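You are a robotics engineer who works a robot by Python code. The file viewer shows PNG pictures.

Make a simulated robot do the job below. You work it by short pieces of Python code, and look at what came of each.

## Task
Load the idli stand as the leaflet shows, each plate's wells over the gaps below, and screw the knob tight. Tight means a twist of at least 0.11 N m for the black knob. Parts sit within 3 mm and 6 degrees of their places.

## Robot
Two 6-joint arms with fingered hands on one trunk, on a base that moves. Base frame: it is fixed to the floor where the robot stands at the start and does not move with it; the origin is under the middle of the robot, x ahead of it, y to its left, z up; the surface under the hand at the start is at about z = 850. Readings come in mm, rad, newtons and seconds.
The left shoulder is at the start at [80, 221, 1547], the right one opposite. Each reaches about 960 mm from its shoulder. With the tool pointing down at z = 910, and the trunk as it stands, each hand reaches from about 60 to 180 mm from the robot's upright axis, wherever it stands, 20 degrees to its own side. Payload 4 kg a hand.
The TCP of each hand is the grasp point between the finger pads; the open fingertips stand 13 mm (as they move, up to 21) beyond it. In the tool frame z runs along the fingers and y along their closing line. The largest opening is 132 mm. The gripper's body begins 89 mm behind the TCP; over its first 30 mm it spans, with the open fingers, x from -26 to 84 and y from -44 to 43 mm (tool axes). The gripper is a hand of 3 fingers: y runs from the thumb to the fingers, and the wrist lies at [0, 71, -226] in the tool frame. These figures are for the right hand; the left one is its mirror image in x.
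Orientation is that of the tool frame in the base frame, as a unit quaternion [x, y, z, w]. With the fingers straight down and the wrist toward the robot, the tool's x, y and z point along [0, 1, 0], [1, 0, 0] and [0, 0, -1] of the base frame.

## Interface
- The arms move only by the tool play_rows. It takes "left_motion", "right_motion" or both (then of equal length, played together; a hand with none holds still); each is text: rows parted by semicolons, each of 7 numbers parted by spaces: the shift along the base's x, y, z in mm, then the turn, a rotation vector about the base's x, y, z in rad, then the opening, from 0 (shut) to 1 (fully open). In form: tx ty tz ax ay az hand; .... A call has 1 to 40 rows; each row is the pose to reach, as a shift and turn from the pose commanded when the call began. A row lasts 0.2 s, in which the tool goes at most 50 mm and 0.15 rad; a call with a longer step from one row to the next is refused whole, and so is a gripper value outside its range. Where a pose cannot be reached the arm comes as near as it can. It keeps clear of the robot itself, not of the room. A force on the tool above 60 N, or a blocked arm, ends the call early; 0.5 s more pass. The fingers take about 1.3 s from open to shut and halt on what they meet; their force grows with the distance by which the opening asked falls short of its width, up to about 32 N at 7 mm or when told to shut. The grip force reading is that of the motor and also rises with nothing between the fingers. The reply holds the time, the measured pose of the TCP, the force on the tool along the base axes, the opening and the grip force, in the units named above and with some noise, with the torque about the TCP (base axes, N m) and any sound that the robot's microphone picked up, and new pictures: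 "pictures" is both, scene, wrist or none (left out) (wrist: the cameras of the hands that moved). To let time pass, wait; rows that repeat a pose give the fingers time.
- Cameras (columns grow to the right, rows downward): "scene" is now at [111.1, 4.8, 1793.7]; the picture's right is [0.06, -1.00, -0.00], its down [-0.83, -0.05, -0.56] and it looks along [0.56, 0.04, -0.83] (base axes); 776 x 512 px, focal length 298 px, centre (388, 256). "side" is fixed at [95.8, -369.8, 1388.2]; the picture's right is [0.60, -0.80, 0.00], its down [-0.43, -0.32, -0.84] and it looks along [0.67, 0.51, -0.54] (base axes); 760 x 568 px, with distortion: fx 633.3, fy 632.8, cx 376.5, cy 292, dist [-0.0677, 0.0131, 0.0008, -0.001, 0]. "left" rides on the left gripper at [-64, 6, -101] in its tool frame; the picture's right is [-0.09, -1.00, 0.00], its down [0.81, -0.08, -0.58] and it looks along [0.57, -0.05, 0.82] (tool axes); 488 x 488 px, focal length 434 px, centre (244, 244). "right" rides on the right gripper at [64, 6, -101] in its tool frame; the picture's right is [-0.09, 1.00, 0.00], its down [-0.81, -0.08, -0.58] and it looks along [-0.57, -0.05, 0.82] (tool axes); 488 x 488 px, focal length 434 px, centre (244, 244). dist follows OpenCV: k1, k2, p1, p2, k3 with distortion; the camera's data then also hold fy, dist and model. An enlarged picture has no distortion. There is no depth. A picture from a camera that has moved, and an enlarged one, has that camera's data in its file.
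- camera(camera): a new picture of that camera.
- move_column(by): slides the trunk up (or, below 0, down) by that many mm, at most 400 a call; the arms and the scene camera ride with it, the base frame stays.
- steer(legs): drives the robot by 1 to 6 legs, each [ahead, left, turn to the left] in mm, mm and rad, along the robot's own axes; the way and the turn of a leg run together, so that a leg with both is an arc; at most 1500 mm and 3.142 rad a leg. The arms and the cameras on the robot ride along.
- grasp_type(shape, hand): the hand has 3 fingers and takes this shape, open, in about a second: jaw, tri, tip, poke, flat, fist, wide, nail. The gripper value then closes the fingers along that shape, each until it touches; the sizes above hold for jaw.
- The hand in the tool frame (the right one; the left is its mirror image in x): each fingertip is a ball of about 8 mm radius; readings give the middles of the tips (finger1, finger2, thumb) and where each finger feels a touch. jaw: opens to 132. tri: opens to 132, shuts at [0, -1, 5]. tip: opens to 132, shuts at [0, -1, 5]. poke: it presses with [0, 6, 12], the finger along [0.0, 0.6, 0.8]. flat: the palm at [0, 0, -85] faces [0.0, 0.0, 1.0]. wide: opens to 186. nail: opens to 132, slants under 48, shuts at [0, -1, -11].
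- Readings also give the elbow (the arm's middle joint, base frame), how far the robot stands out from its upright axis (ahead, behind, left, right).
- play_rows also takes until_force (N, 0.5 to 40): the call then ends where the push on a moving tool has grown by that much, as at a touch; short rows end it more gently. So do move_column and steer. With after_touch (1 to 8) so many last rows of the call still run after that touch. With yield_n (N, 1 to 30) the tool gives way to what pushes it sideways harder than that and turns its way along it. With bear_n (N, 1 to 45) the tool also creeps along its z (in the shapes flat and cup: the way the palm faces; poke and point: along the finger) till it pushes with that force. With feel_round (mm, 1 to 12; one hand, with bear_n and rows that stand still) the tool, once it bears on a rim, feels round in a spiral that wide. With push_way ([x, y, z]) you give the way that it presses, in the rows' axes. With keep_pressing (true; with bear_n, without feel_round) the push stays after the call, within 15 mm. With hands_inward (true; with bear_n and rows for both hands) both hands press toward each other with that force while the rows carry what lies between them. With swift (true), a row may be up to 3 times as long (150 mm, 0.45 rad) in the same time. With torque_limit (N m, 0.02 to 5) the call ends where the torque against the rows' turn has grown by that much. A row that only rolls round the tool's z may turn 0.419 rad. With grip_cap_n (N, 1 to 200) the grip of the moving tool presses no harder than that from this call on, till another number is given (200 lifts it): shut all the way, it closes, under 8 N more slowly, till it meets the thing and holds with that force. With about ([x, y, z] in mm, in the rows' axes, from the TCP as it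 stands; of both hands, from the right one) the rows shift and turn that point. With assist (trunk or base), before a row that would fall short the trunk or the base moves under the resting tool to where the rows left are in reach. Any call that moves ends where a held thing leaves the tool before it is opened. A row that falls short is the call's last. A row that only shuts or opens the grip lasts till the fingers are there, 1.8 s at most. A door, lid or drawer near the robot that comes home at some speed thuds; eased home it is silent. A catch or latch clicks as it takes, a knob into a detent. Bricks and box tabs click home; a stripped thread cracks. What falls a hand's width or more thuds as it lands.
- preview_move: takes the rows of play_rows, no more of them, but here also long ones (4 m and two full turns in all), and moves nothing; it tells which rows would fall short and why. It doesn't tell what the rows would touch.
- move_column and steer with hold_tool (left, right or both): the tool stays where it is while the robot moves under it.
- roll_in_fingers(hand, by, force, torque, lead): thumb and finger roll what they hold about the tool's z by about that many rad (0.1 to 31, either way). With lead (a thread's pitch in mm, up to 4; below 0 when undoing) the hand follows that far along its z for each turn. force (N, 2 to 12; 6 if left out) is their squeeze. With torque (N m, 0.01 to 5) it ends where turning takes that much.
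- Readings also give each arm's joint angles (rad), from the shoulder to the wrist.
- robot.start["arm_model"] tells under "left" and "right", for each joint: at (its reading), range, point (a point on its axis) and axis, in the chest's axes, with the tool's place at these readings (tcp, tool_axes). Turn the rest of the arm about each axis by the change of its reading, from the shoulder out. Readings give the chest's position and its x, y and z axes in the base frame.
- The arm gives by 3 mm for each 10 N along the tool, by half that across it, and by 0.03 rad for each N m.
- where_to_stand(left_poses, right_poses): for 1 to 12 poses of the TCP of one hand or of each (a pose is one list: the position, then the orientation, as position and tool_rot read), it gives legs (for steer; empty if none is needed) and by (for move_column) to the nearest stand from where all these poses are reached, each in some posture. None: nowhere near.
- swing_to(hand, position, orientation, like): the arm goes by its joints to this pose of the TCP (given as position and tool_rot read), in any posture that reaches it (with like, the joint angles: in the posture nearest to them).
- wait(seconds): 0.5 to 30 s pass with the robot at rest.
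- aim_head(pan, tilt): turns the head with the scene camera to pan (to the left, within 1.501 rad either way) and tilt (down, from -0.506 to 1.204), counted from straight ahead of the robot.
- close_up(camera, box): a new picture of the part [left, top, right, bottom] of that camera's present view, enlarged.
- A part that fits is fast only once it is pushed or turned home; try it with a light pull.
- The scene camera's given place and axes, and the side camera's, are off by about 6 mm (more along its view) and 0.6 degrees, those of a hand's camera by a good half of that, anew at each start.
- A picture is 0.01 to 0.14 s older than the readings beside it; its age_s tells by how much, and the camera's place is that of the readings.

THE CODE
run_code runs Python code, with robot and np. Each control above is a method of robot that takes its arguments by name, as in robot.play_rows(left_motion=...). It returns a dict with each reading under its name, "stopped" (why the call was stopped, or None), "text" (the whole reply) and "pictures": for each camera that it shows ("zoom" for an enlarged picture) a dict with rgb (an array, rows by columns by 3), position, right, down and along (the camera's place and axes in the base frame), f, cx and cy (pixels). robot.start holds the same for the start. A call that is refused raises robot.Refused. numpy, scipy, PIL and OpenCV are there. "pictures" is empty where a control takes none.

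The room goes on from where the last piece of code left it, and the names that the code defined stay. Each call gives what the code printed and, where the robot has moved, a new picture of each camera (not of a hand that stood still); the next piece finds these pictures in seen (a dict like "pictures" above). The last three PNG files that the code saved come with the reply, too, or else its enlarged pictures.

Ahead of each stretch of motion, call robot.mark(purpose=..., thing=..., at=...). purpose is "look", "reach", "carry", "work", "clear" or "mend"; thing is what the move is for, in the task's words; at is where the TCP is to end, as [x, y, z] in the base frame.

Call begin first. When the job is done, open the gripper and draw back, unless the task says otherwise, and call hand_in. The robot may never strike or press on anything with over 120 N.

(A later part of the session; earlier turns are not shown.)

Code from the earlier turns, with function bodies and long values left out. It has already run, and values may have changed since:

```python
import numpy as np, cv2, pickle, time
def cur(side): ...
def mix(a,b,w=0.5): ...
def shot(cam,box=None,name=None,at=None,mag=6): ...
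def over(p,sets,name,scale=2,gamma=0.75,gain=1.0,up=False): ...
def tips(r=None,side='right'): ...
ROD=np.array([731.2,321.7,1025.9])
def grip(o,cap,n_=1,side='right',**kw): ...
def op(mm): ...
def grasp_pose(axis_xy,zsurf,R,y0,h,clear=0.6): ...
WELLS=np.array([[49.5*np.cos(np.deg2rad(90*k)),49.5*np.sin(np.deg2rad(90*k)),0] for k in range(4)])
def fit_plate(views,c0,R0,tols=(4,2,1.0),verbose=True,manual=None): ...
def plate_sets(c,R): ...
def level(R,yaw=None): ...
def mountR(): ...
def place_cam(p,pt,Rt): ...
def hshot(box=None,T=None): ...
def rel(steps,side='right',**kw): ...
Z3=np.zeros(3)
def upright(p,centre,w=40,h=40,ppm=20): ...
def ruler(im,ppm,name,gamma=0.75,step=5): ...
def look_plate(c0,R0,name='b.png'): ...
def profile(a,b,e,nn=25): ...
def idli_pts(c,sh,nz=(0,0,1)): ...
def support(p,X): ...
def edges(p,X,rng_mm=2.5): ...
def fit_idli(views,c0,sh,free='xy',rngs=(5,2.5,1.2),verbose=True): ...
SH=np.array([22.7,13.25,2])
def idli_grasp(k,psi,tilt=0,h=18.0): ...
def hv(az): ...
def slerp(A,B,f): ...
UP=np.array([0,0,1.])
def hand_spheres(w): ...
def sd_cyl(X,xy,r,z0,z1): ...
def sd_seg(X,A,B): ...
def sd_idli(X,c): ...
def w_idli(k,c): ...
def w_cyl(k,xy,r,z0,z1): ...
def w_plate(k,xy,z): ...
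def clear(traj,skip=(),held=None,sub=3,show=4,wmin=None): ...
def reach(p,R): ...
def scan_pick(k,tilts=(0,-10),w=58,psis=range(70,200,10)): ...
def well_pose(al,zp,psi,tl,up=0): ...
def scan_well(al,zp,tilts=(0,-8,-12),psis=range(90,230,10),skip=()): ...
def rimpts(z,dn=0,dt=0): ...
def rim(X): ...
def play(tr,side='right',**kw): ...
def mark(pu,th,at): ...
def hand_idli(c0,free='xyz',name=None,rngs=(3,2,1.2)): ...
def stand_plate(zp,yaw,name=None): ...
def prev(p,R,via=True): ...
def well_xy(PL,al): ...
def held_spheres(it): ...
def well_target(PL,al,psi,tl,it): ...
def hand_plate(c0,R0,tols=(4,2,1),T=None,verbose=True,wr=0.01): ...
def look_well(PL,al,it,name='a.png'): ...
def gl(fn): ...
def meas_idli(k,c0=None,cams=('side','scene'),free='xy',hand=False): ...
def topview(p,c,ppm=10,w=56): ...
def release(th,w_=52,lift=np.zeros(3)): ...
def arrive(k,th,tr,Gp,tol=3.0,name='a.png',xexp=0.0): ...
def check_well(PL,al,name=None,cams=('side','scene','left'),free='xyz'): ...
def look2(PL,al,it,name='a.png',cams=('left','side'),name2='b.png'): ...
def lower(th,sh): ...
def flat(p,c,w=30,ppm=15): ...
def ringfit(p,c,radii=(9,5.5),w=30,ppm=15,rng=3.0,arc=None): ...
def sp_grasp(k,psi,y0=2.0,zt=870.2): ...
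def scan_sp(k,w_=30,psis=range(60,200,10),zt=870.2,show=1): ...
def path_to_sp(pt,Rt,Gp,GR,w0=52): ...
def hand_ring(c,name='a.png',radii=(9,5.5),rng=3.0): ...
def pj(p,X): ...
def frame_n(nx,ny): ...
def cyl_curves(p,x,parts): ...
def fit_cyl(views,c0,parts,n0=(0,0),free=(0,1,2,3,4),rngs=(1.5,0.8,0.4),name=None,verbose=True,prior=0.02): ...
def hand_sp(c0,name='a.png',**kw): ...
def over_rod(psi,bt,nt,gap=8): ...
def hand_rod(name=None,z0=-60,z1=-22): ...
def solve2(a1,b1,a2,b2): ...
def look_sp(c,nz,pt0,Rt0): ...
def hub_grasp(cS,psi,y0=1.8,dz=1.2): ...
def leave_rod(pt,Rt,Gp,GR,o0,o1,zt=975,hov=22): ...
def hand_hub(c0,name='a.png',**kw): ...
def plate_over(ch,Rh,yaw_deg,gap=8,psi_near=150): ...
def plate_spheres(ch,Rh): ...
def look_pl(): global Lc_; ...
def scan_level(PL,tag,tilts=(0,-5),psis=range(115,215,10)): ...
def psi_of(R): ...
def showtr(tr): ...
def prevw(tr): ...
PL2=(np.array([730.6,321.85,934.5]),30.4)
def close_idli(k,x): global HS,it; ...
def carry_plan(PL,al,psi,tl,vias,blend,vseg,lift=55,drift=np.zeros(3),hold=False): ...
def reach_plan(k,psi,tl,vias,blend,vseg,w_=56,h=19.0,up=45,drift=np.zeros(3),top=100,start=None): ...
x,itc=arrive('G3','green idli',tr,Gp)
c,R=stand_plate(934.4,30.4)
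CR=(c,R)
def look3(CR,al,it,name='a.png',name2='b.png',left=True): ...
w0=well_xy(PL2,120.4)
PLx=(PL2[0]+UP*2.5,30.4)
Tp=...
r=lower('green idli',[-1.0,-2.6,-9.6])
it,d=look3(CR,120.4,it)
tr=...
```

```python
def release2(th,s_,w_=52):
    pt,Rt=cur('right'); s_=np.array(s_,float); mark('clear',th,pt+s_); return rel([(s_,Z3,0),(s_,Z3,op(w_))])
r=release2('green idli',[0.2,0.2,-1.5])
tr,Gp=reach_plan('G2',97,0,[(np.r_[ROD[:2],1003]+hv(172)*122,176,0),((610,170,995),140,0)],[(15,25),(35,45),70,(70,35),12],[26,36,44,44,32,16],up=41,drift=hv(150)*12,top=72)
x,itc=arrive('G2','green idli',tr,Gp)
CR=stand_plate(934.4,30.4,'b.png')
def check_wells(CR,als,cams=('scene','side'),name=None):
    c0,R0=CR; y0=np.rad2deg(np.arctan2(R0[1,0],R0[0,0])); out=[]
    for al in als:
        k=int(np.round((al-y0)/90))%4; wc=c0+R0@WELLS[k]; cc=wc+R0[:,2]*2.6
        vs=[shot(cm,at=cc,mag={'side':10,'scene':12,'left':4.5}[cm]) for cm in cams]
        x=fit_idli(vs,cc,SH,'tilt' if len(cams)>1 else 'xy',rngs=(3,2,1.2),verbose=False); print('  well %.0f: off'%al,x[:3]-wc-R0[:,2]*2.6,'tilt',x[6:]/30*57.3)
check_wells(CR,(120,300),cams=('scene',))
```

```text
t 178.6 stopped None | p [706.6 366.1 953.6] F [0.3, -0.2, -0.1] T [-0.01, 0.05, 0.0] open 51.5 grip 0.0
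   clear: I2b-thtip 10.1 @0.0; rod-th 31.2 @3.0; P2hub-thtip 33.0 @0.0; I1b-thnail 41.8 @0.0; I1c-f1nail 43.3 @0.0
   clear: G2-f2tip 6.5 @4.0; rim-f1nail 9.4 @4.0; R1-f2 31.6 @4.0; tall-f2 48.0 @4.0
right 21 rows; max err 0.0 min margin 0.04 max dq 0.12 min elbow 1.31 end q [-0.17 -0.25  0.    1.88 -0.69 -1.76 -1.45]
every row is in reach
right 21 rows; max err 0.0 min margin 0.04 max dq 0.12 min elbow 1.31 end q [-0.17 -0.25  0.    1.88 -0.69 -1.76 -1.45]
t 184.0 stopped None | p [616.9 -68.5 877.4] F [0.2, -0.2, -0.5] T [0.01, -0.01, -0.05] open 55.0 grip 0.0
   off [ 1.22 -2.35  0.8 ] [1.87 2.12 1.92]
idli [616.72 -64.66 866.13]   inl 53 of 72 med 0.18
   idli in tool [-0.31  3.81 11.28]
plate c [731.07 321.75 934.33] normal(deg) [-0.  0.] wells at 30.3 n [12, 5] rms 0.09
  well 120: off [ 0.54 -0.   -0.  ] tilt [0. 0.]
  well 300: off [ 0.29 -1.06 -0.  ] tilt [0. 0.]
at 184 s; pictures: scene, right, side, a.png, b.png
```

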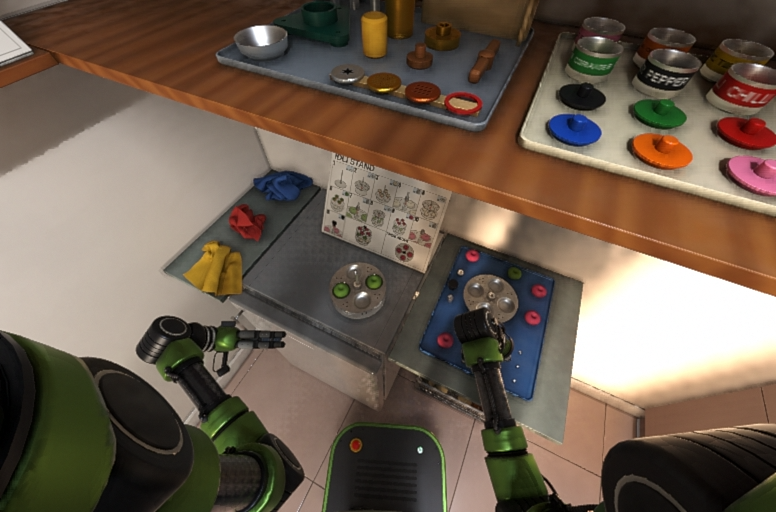

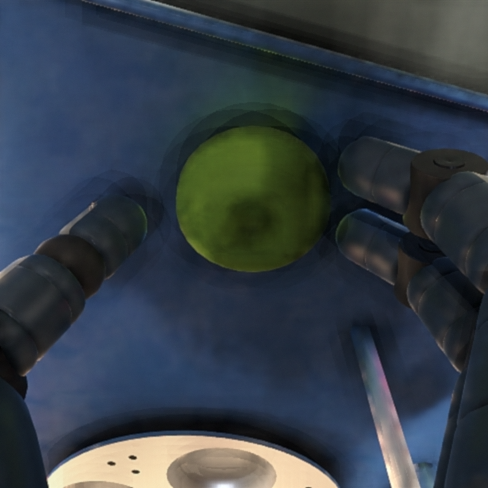

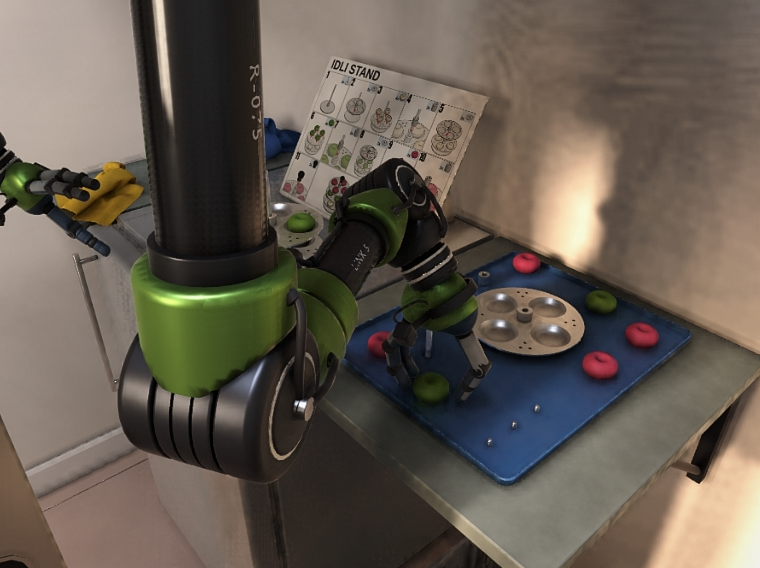

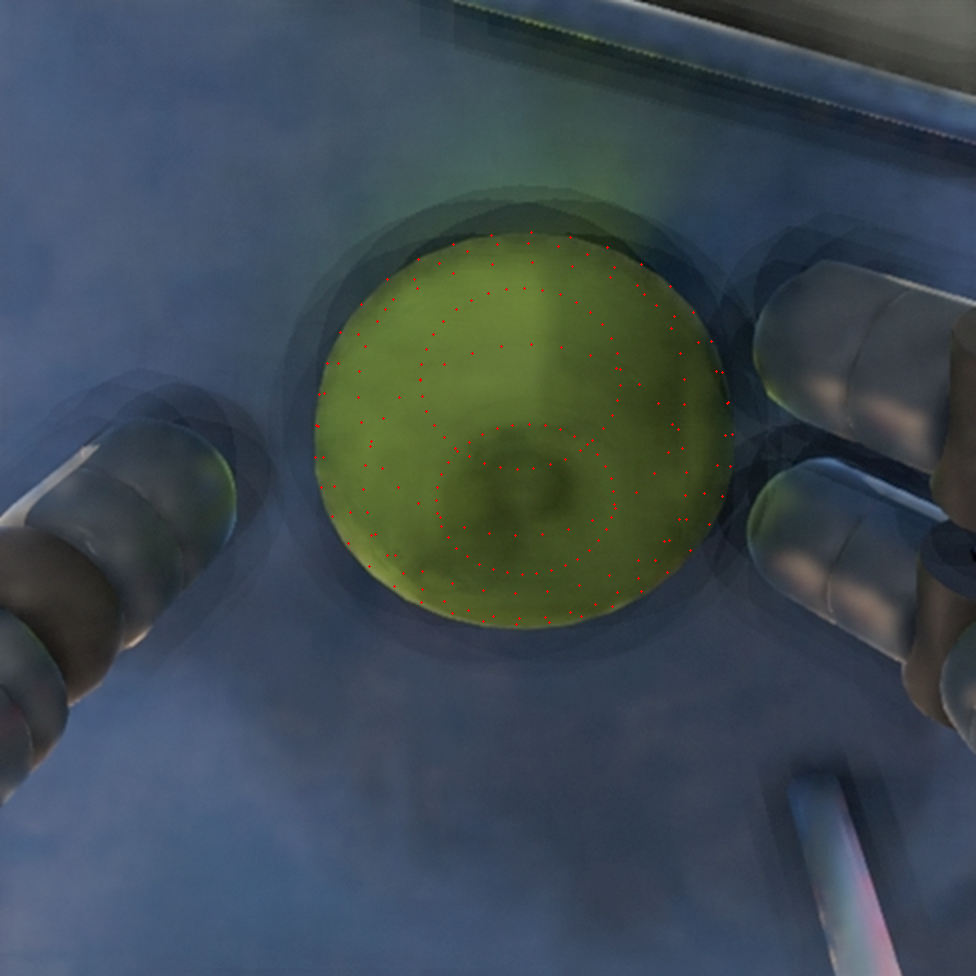

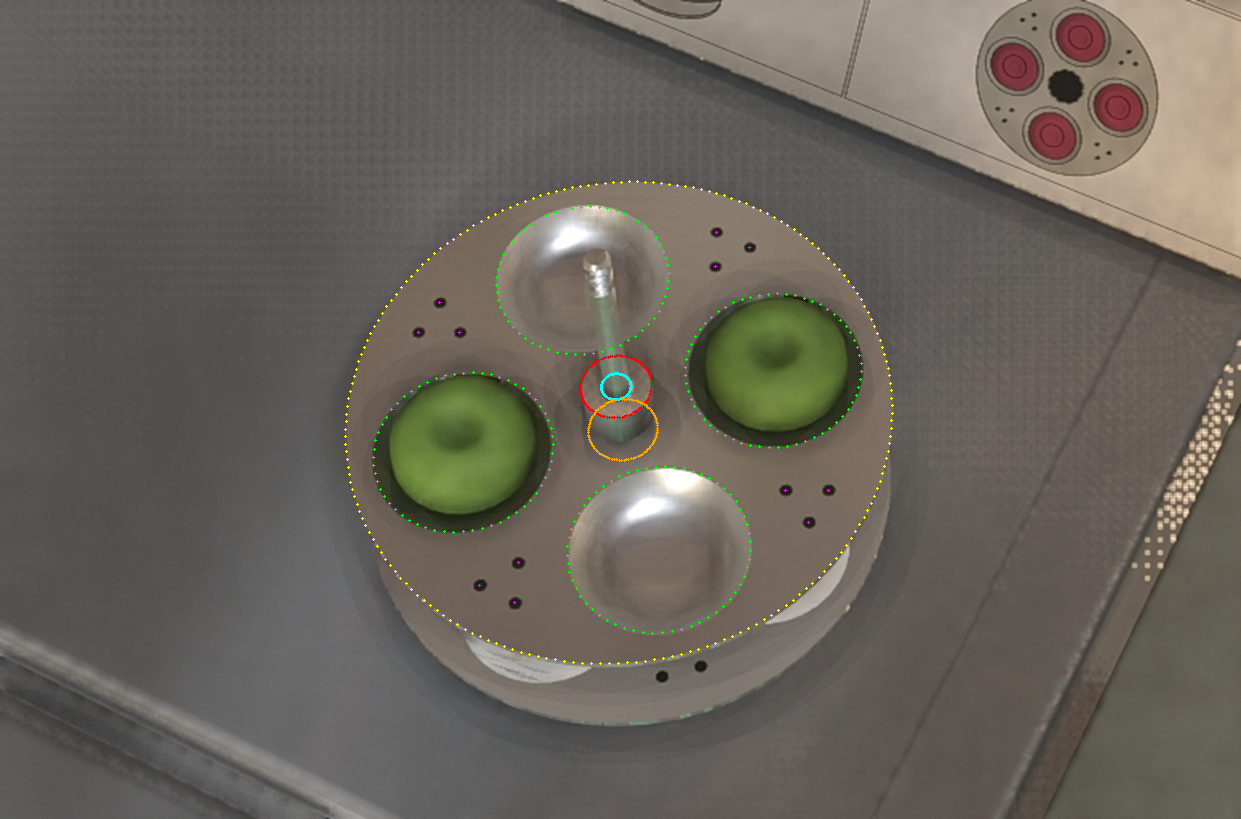

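```python
PL2=(CR[0].copy(),30.3); w_idli('I2b',well_xy(PL2,120.4)+UP*2.6)
r=close_idli('G2',x)
w0=well_xy(PL2,210.3)
tr,Tp=carry_plan(PL2,210.3,136,0,[((630,40,972),120),(np.r_[w0[:2],1000]+hv(245)*80,136)],[(25,35),50,(70,45),10],[30,40,44,30,14],lift=50,hold=r['right_grip_force']<2.5); showtr(tr); prevw(tr)
```

```text
idli [616.26 -64.71 867.47]   inl 72 of 72 med 0.06
   idli in tool [0.15 3.82 9.94]
t 185.0 stopped None | p [616.6 -66.6 877. ] F [-0.1, 0.4, 1.7] T [0.01, 0.05, 0.01] open 34.1 grip 3.6
    right_touch: [[8.7, 20.6, 6.9], [-8.5, 21.1, 5.2], [-1.1, -21.8, 5.1]]
idli [616.28 -65.49 866.74]   inl 60 of 72 med 0.07
   idli in tool [ 0.16  1.12 10.27]
   clear: P2-held 4.0 @12.0; P2hub-held 16.0 @12.0; rod-held 23.0 @12.0; I2a-held 25.8 @12.0; I2b-held 26.2 @12.0
   clear: rim-held 19.0 @0.0; tall-f2 46.2 @1.7; R1-f2 48.3 @0.0
right 15 rows; max err 0.0 min margin 0.05 max dq 0.12 min elbow 1.33 end q [-0.79  0.42  0.    1.33 -0.71 -1.81 -1.57]
[616.6 -66.6 885.9] 97 0
[616.66 -66.11 908.  ] 97 0
[618.28 -53.22 929.52] 100 0
[622.11 -22.76 945.51] 107 0
[626.49  11.99 959.68] 114 0
[631.28  49.65 971.42] 120 0
[636.67  91.45 979.83] 124 0
[642.23 134.34 986.37] 128 0
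[648.13 177.17 992.43] 132 0
[655.05 211.96 994.59] 134 0
[663.34 240.52 992.95] 136 0
[674.86 267.19 986.5 ] 136 0
[684.67 287.38 980.2 ] 136 0
[688.59 295.46 970.39] 136 0
[688.68 295.65 961.63] 136 0
every row is in reach
at 185 s; pictures: scene, right, side, 870_zoom.png, 872_zoom.png
```

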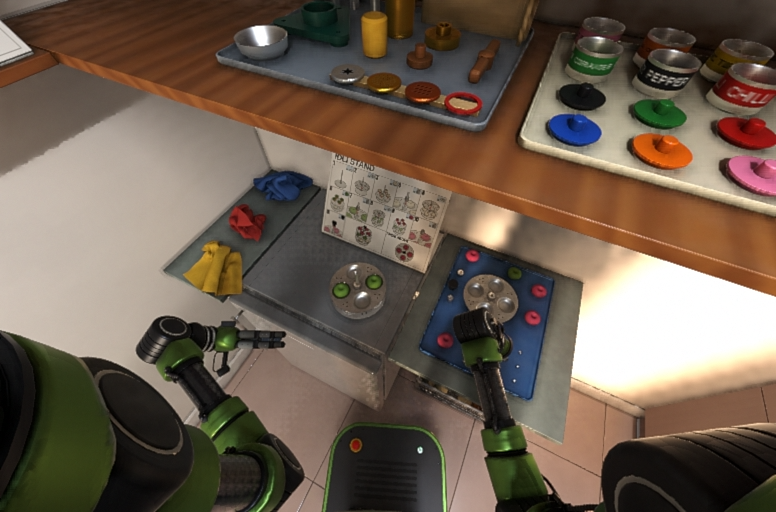

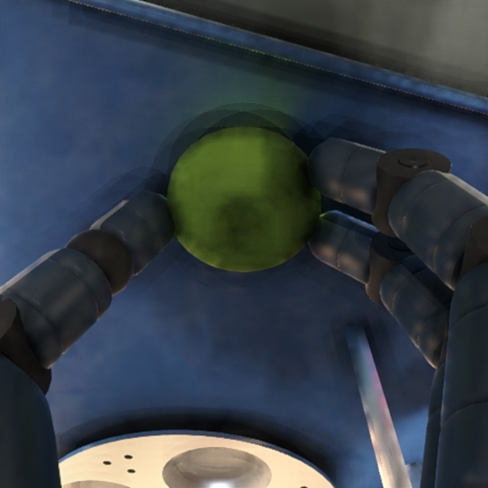

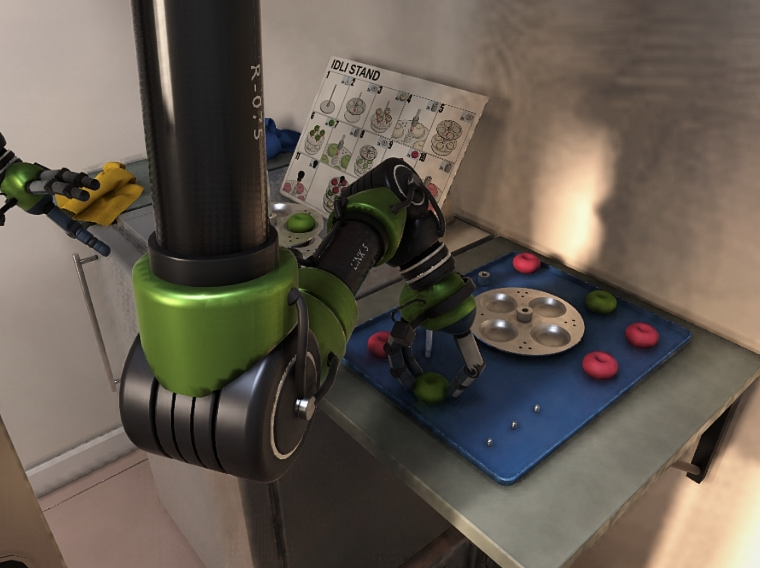

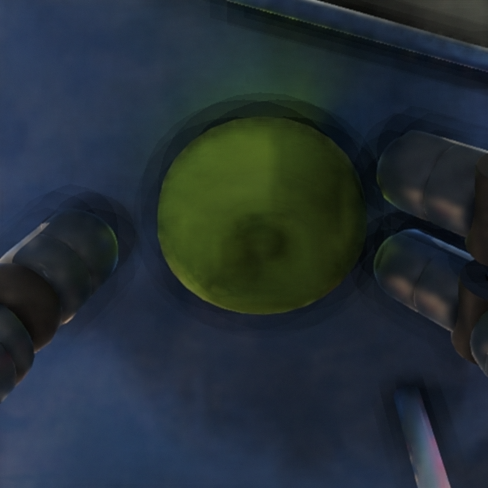

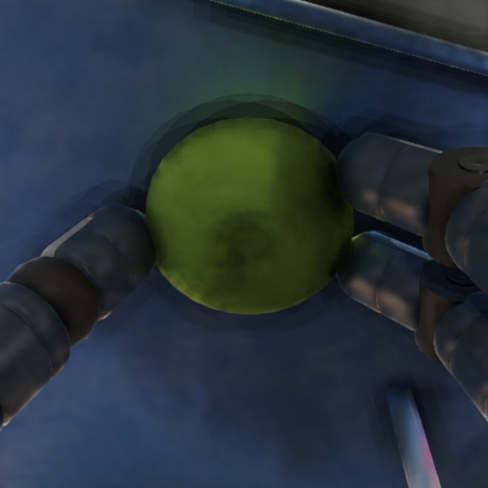

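```python
mark('carry','green idli',Tp)
r=play(tr)
it,d=look3(CR,210.3,it)
```

```text
right 15 rows; max err 0.0 min margin 0.05 max dq 0.12 min elbow 1.33 end q [-0.79  0.42  0.    1.33 -0.71 -1.81 -1.57]
t 188.6 stopped None | p [688.6 298.6 961. ] F [0.0, -1.0, 0.1] T [0.03, -0.01, 0.02] open 35.8 grip 3.1
    right_touch: [[8.1, 21.7, 5.8], [-8.1, 21.7, 6.0], [0.3, -19.6, 4.6]]
   off [-0.08  2.95 -0.63] [-2.9  -3.4  -1.73]
idli [687.42 299.92 950.52]   inl 58 of 72 med 0.11
   idli in tool [-0.12  1.81 10.47]
plate c [731.02 323.03 934.94] normal(deg) [-0.08 -0.1 ] wells at 30.3 n [3, 1, 3, 3, 3] rms 0.05
   hand: well - idli [  0.17  -2.27 -15.69] tcp over well rim 26.2
   by reading [  0.23  -3.56 -16.19]
   3 cams [  0.38  -2.3  -15.8 ]
at 189 s; pictures: scene, right, side, a.png, b.png
```

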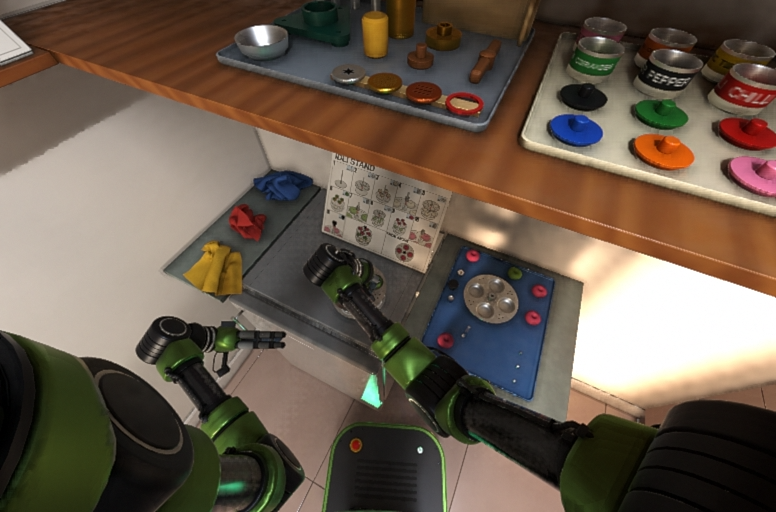

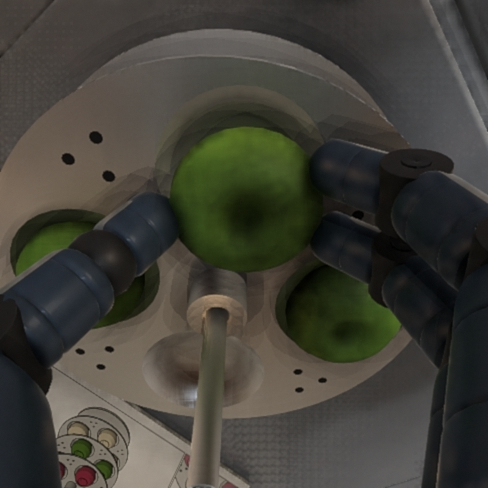

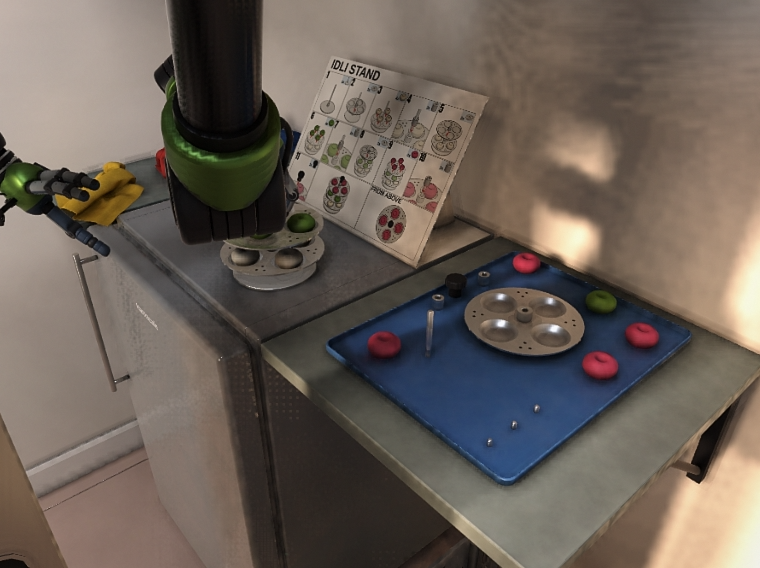

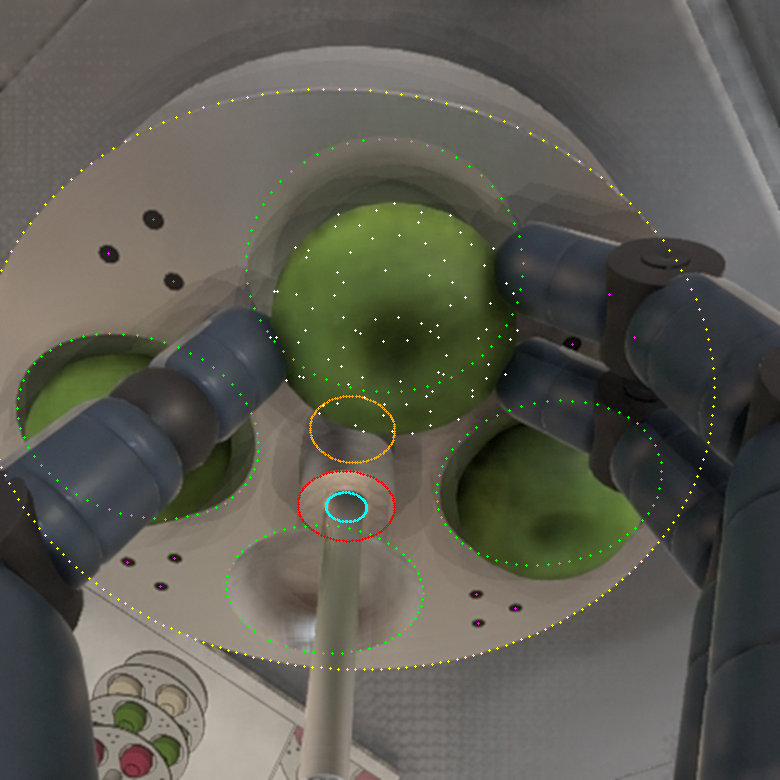

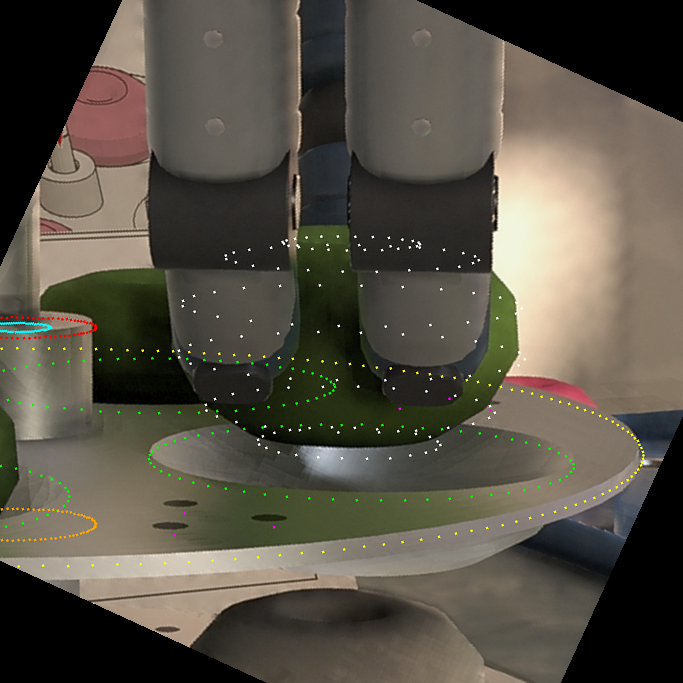

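```python
r=lower('green idli',[0.2,-1.7,-10.0])
it,d=look3(CR,210.3,it,left=False)
w_idli('I2c',well_xy(PL2,210.3)+UP*2.6)
scan_pick('G4',tilts=(0,-3),w=56,psis=range(85,115,5))
tr,Gp=reach_plan('G4',95,0,[((700,180,1000),132,0)],[(15,25),(50,70),(80,35),12],[26,40,44,32,16],up=42,drift=hv(240)*8,top=72); showtr(tr)
```

```text
t 190.3 stopped None | p [689.  296.5 951.7] F [-1.0, 0.3, 0.0] T [0.03, 0.01, -0.03] open 35.8 grip 3.3
    right_touch: [[8.4, 21.7, 6.1], [-7.5, 22.5, 5.7], [0.5, -20.0, 5.4]]
idli [687.8  297.86 941.24]   inl 53 of 72 med 0.13
   idli in tool [-0.14  1.85 10.45]
plate c [731.42 324.08 934.87] normal(deg) [-0.02 -0.06] wells at 30.3 n [3, 0, 3, 3, 3] rms 0.01
   hand: well - idli [ 0.18  0.87 -6.42] tcp over well rim 16.9
   by reading [-0.16 -1.5  -6.91]
G4 0 85:16(stackB) 90:14(stackB) 95:11(stackB) 100:9(stackB) 105:8(stackB) 110:6(stackB)
G4 -3 85:16(stackB) 90:13(stackB) 95:11(stackB) 100:9(stackB) 105:7(stackB) 110:6(stackB)
   clear: I2c-f2tip 9.8 @0.0; I2a-thnail 15.0 @0.0; I2b-f2tip 23.0 @0.0; wall-box 33.4 @16.0; P2hub-thtip 34.5 @0.0
   clear: G4-f1tip 6.6 @4.0; stackB-f1tip 11.7 @4.0; rim-thtip 17.5 @4.0; wall-box 32.7 @1.3
right 21 rows; max err 0.0 min margin 0.11 max dq 0.14 min elbow 0.53 end q [ 0.18  0.74  0.    0.53 -0.73 -1.28 -1.45]
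every row is in reach
[688.21 295.14 959.96] 136 52
[686.4 292.  979. ] 136 52
[686.39 281.64 991.6 ] 136 52
[689.73 255.02 995.69] 135 53
[695.24 217.84 997.66] 133 53
[706.75 181.16 997.32] 131 54
[723.94 146.59 994.59] 128 54
[746.72 111.32 989.82] 125 54
[770.37  76.56 984.67] 121 55
[794.01  41.81 979.52] 117 55
[817.66   7.05 974.37] 114 55
[841.3  -27.71 969.22] 110 55
[864.95 -62.47 964.07] 106 55
[888.59 -97.23 958.92] 102 56
[ 910.29 -129.12  953.04] 99 56
[ 926.64 -153.16  944.76] 96 56
[ 935.44 -166.1   932.93] 95 56
[ 936.   -166.92  916.85] 95 56
[ 936.   -166.92  900.4 ] 95 56
[ 936.   -166.92  885.01] 95 56
[ 936.   -166.92  876.6 ] 95 56
at 190 s; pictures: scene, right, side, a.png
```

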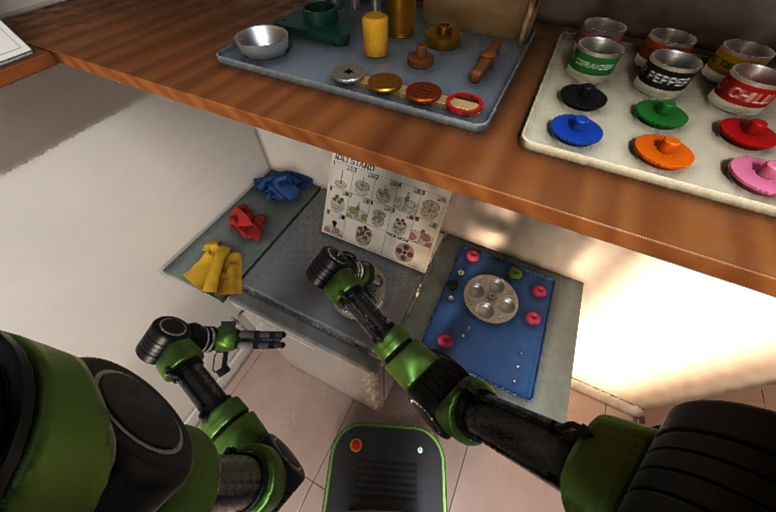

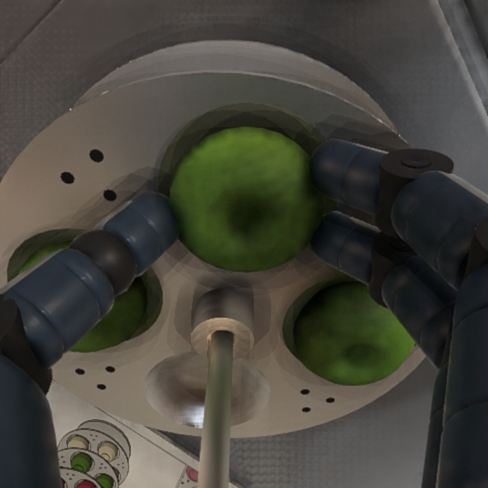

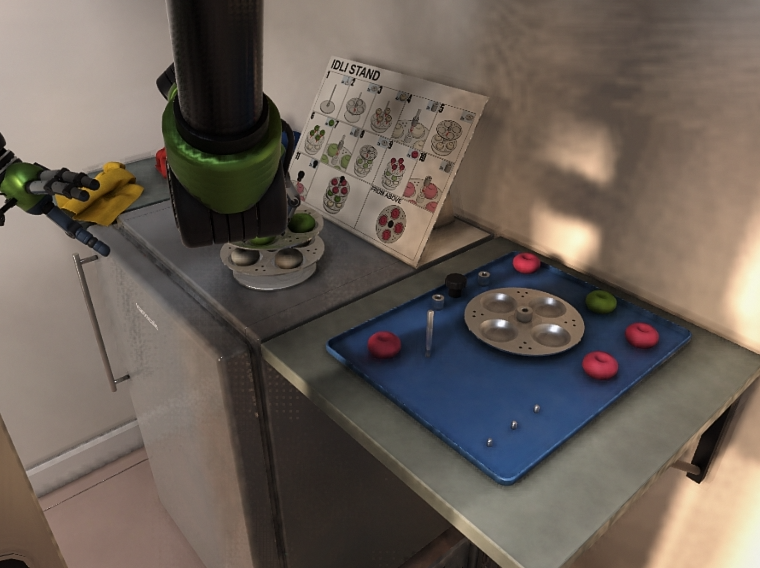

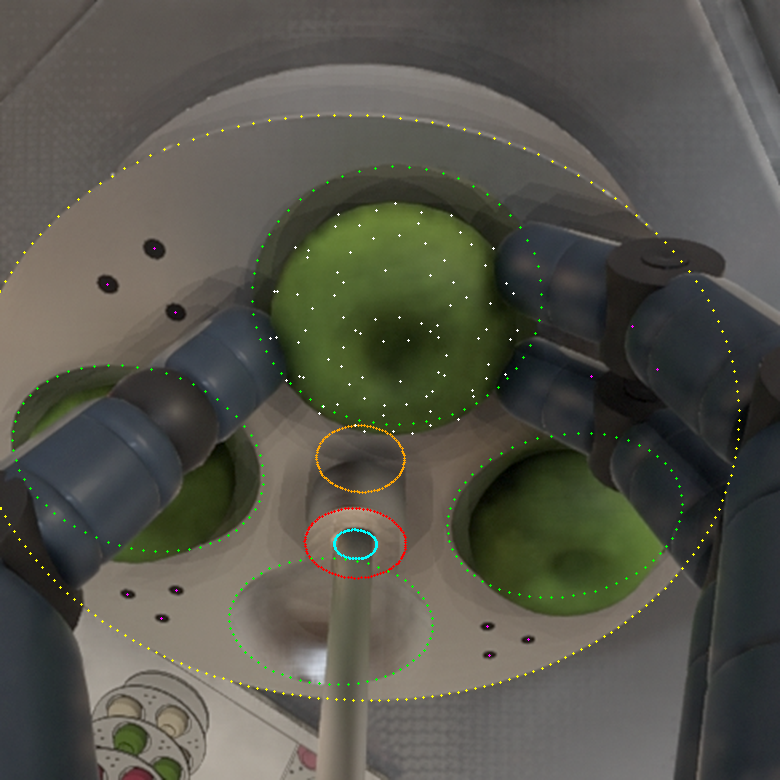

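```python
r=release('green idli',52)
x,itc=arrive('G4','green idli',tr,Gp)
CR=stand_plate(934.4,30.4,'b.png')
check_wells(CR,(120,210,300))
```

```text
t 191.4 stopped None | p [689.  296.3 951.8] F [0.0, 0.6, -1.2] T [0.0, 0.01, -0.01] open 50.6 grip 0.0
    left_mean force: [0.05, 0.14, 0.07]
    right_mean force: [-0.17, 0.1, -0.12]
right 21 rows; max err 0.0 min margin 0.11 max dq 0.14 min elbow 0.53 end q [ 0.18  0.74  0.    0.53 -0.73 -1.28 -1.45]
t 197.1 stopped None | p [ 934.7 -166.3  876.7] F [-0.4, 0.2, 0.6] T [0.01, 0.01, 0.01] open 55.0 grip 0.1
   off [-1.3   0.62  0.1 ] [ 6.08 -1.74  2.76]
idli [ 936.47 -163.69  866.02]   inl 72 of 72 med 0.11
   idli in tool [-1.98  2.37 10.7 ]
plate c [731.03 321.82 934.29] normal(deg) [-0.13 -0.05] wells at 30.3 n [12, 11] rms 0.06
  well 120: off [ 0.47 -0.1   0.2 ] tilt [-0.36 -0.02]
  well 210: off [-0.16 -0.24  0.09] tilt [-0.49 -0.4 ]
  well 300: off [ 0.23 -1.08  0.09] tilt [-0.15  0.04]
at 197 s; pictures: scene, right, side, a.png, b.png
```

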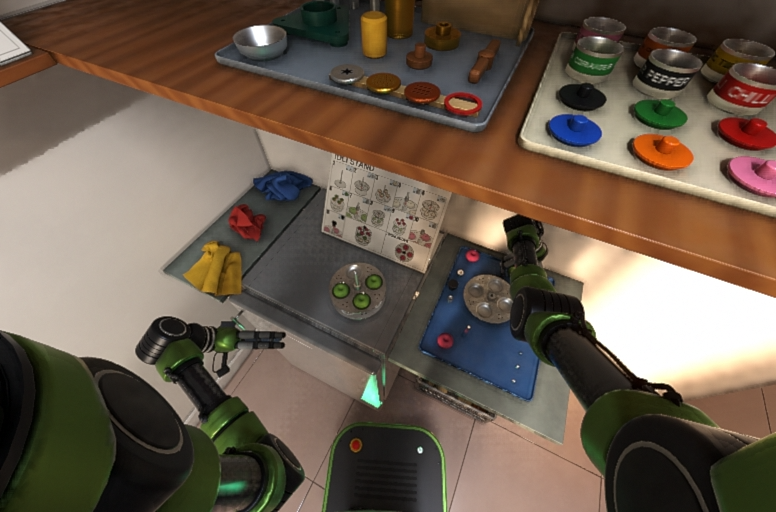

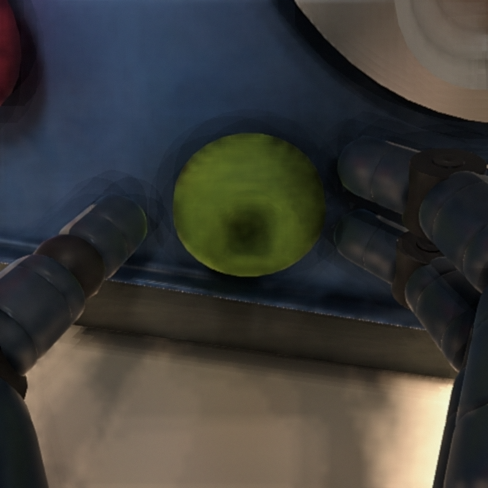

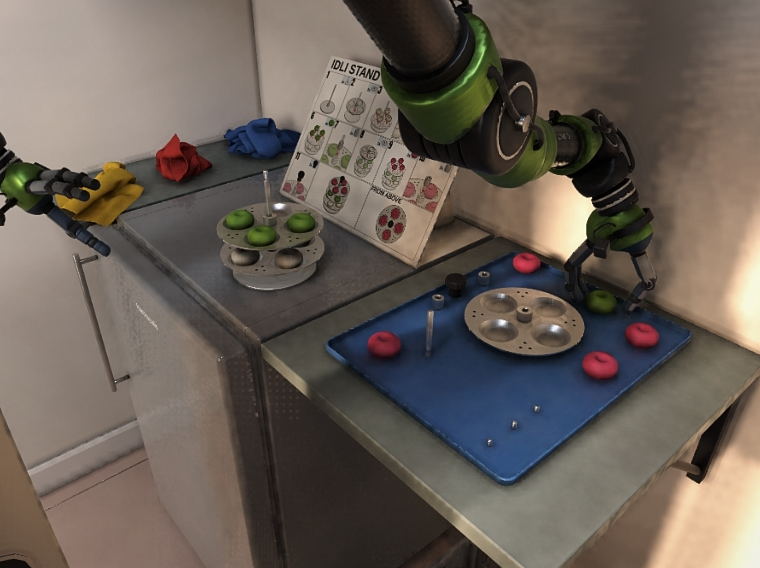

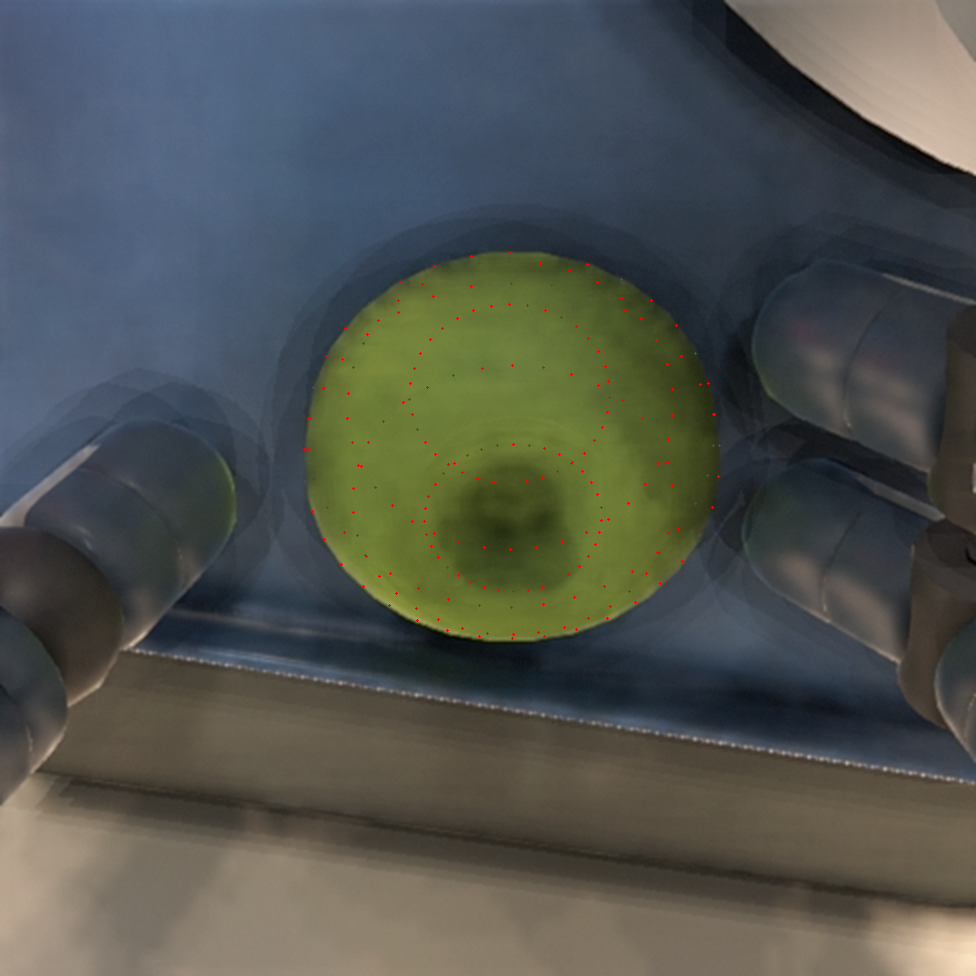

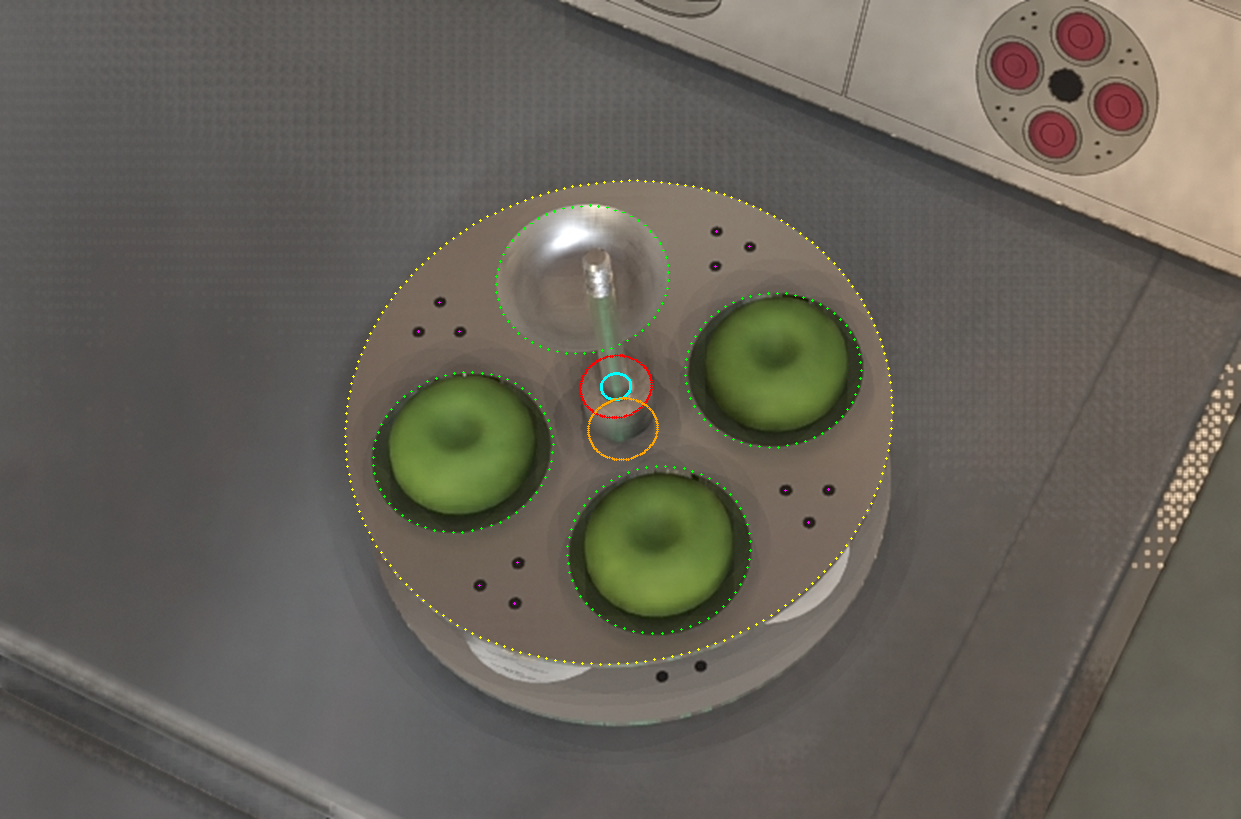

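```python
r=close_idli('G4',x)
w0=well_xy(PL2,30.3)
tr,Tp=carry_plan(PL2,30.3,121,0,[(np.r_[w0[:2],1003]+hv(298)*95,121)],[(30,70),(80,50),10],[32,44,30,14],lift=60,drift=hv(150)*6,hold=r['right_grip_force']<2.5); showtr(tr); prevw(tr)
```

```text
idli [ 936.2  -163.68  866.64]   inl 72 of 72 med 0.07
   idli in tool [-1.71  2.41 10.08]
t 198.2 stopped None | p [ 935.6 -167.   876.9] F [-0.1, 0.2, 0.2] T [-0.02, 0.02, 0.03] open 36.7 grip 3.1
    right_touch: [[8.3, 20.8, 5.4], [-9.5, 19.0, 6.1], [-1.8, -21.9, 5.1]]
idli [ 935.29 -166.75  867.09]   inl 60 of 72 med 0.07
   idli in tool [0.31 0.22 9.81]
   clear: P2-held 4.4 @17.0; P2hub-held 15.2 @17.0; rod-f1 21.7 @13.3; I2a-held 25.1 @13.7; I2b-f1 26.4 @17.0
   clear: rim-held 17.0 @0.0; stackB-held 24.8 @0.0; wall-box 33.9 @0.0
right 20 rows; max err 0.0 min margin 0.20 max dq 0.14 min elbow 0.57 end q [-0.72  0.85  0.    0.57 -0.65 -1.68 -1.21]
[ 934.89 -166.59  885.12] 95 0
[ 933.13 -165.57  905.48] 95 0
[ 929.74 -157.61  924.39] 96 0
[ 922.66 -133.4   938.55] 97 0
[ 914.07 -101.3   946.57] 99 0
[903.65 -61.29 952.79] 101 0
[893.19 -21.16 959.  ] 104 0
[882.74  18.97 965.21] 106 0
[872.28  59.1  971.42] 109 0
[861.83  99.24 977.63] 111 0
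[851.37 139.37 983.83] 114 0
[840.91 179.5  990.04] 116 0
[830.86 216.35 994.96] 118 0
[822.15 244.19 996.76] 119 0
[812.42 271.06 996.21] 120 0
[801.11 297.   992.39] 121 0
[788.36 321.45 985.19] 121 0
[779.03 339.12 979.7 ] 121 0
[775.37 346.05 969.82] 121 0
[775.31 346.16 961.63] 121 0
every row is in reach
at 198 s; pictures: scene, right, side, 921_zoom.png, 923_zoom.png
```

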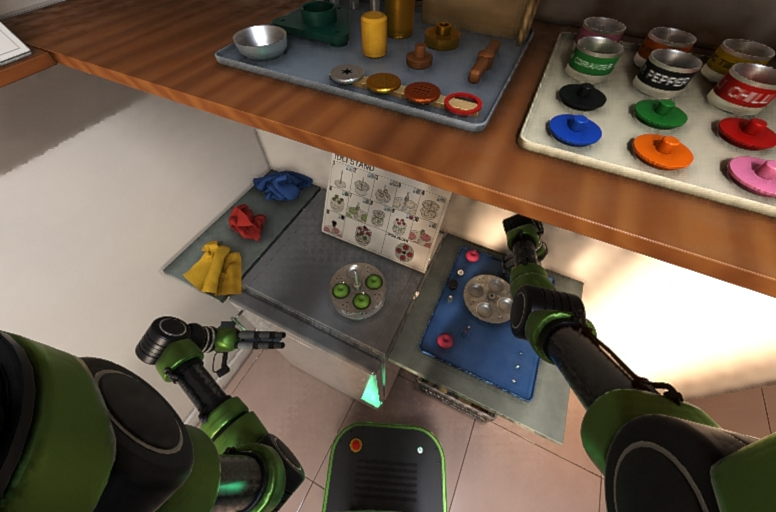

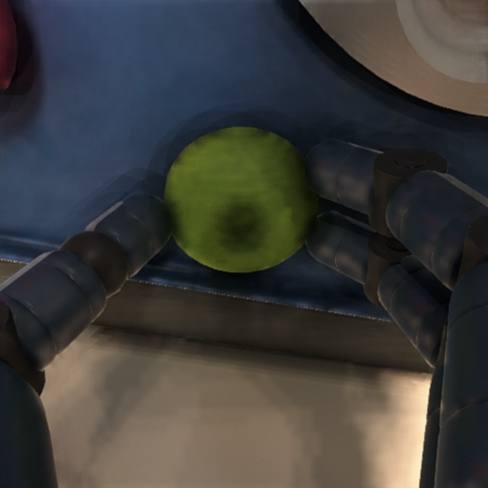

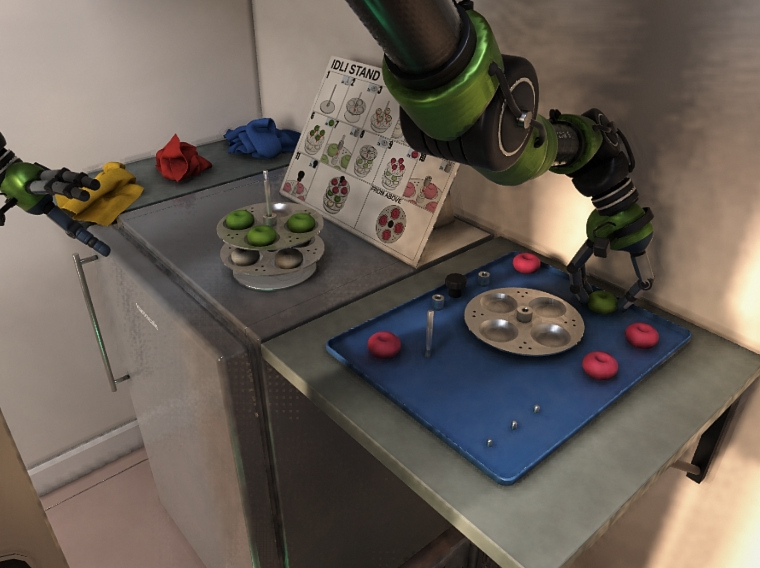

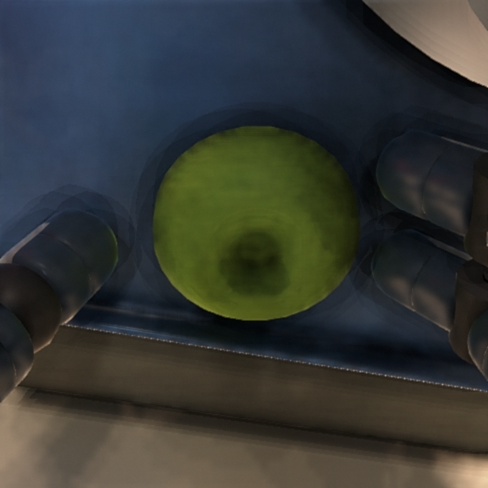

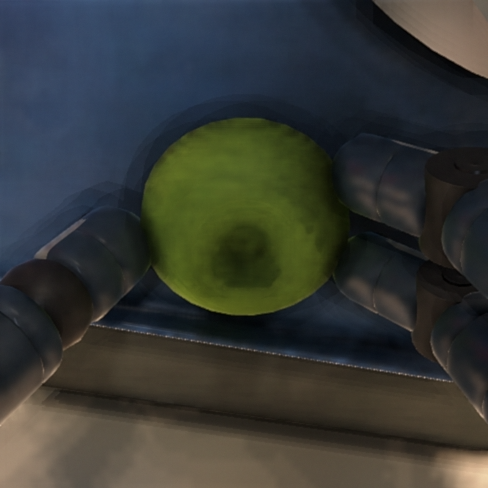

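```python
mark('carry','green idli',Tp)
r=play(tr)
it,d=look3(CR,30.3,it)
```

```text
right 20 rows; max err 0.0 min margin 0.20 max dq 0.14 min elbow 0.57 end q [-0.72  0.85  0.    0.57 -0.65 -1.68 -1.21]
t 203.2 stopped None | p [775.8 347.5 964. ] F [0.3, -0.6, -1.2] T [-0.01, 0.02, 0.0] open 37.4 grip 3.4
    right_touch: [[8.1, 20.5, 6.6], [-8.8, 20.6, 5.5], [-1.3, -20.9, 5.1]]
   off [0.49 1.34 2.37] [-2.79 -4.93  1.81]
idli [775.7  348.31 953.57]   inl 48 of 72 med 0.09
   idli in tool [-0.31  0.8  10.43]
plate c [732.07 322.89 936.58] normal(deg) [-0.14 -0.03] wells at 30.4 n [3, 1, 0, 0, 0] rms 0.01
   hand: well - idli [ -0.23   0.01 -16.87] tcp over well rim 27.3
   by reading [ -1.25  -1.1  -19.16]
   3 cams [ -0.57   0.1  -18.01]
at 203 s; pictures: scene, right, side, a.png, b.png
```

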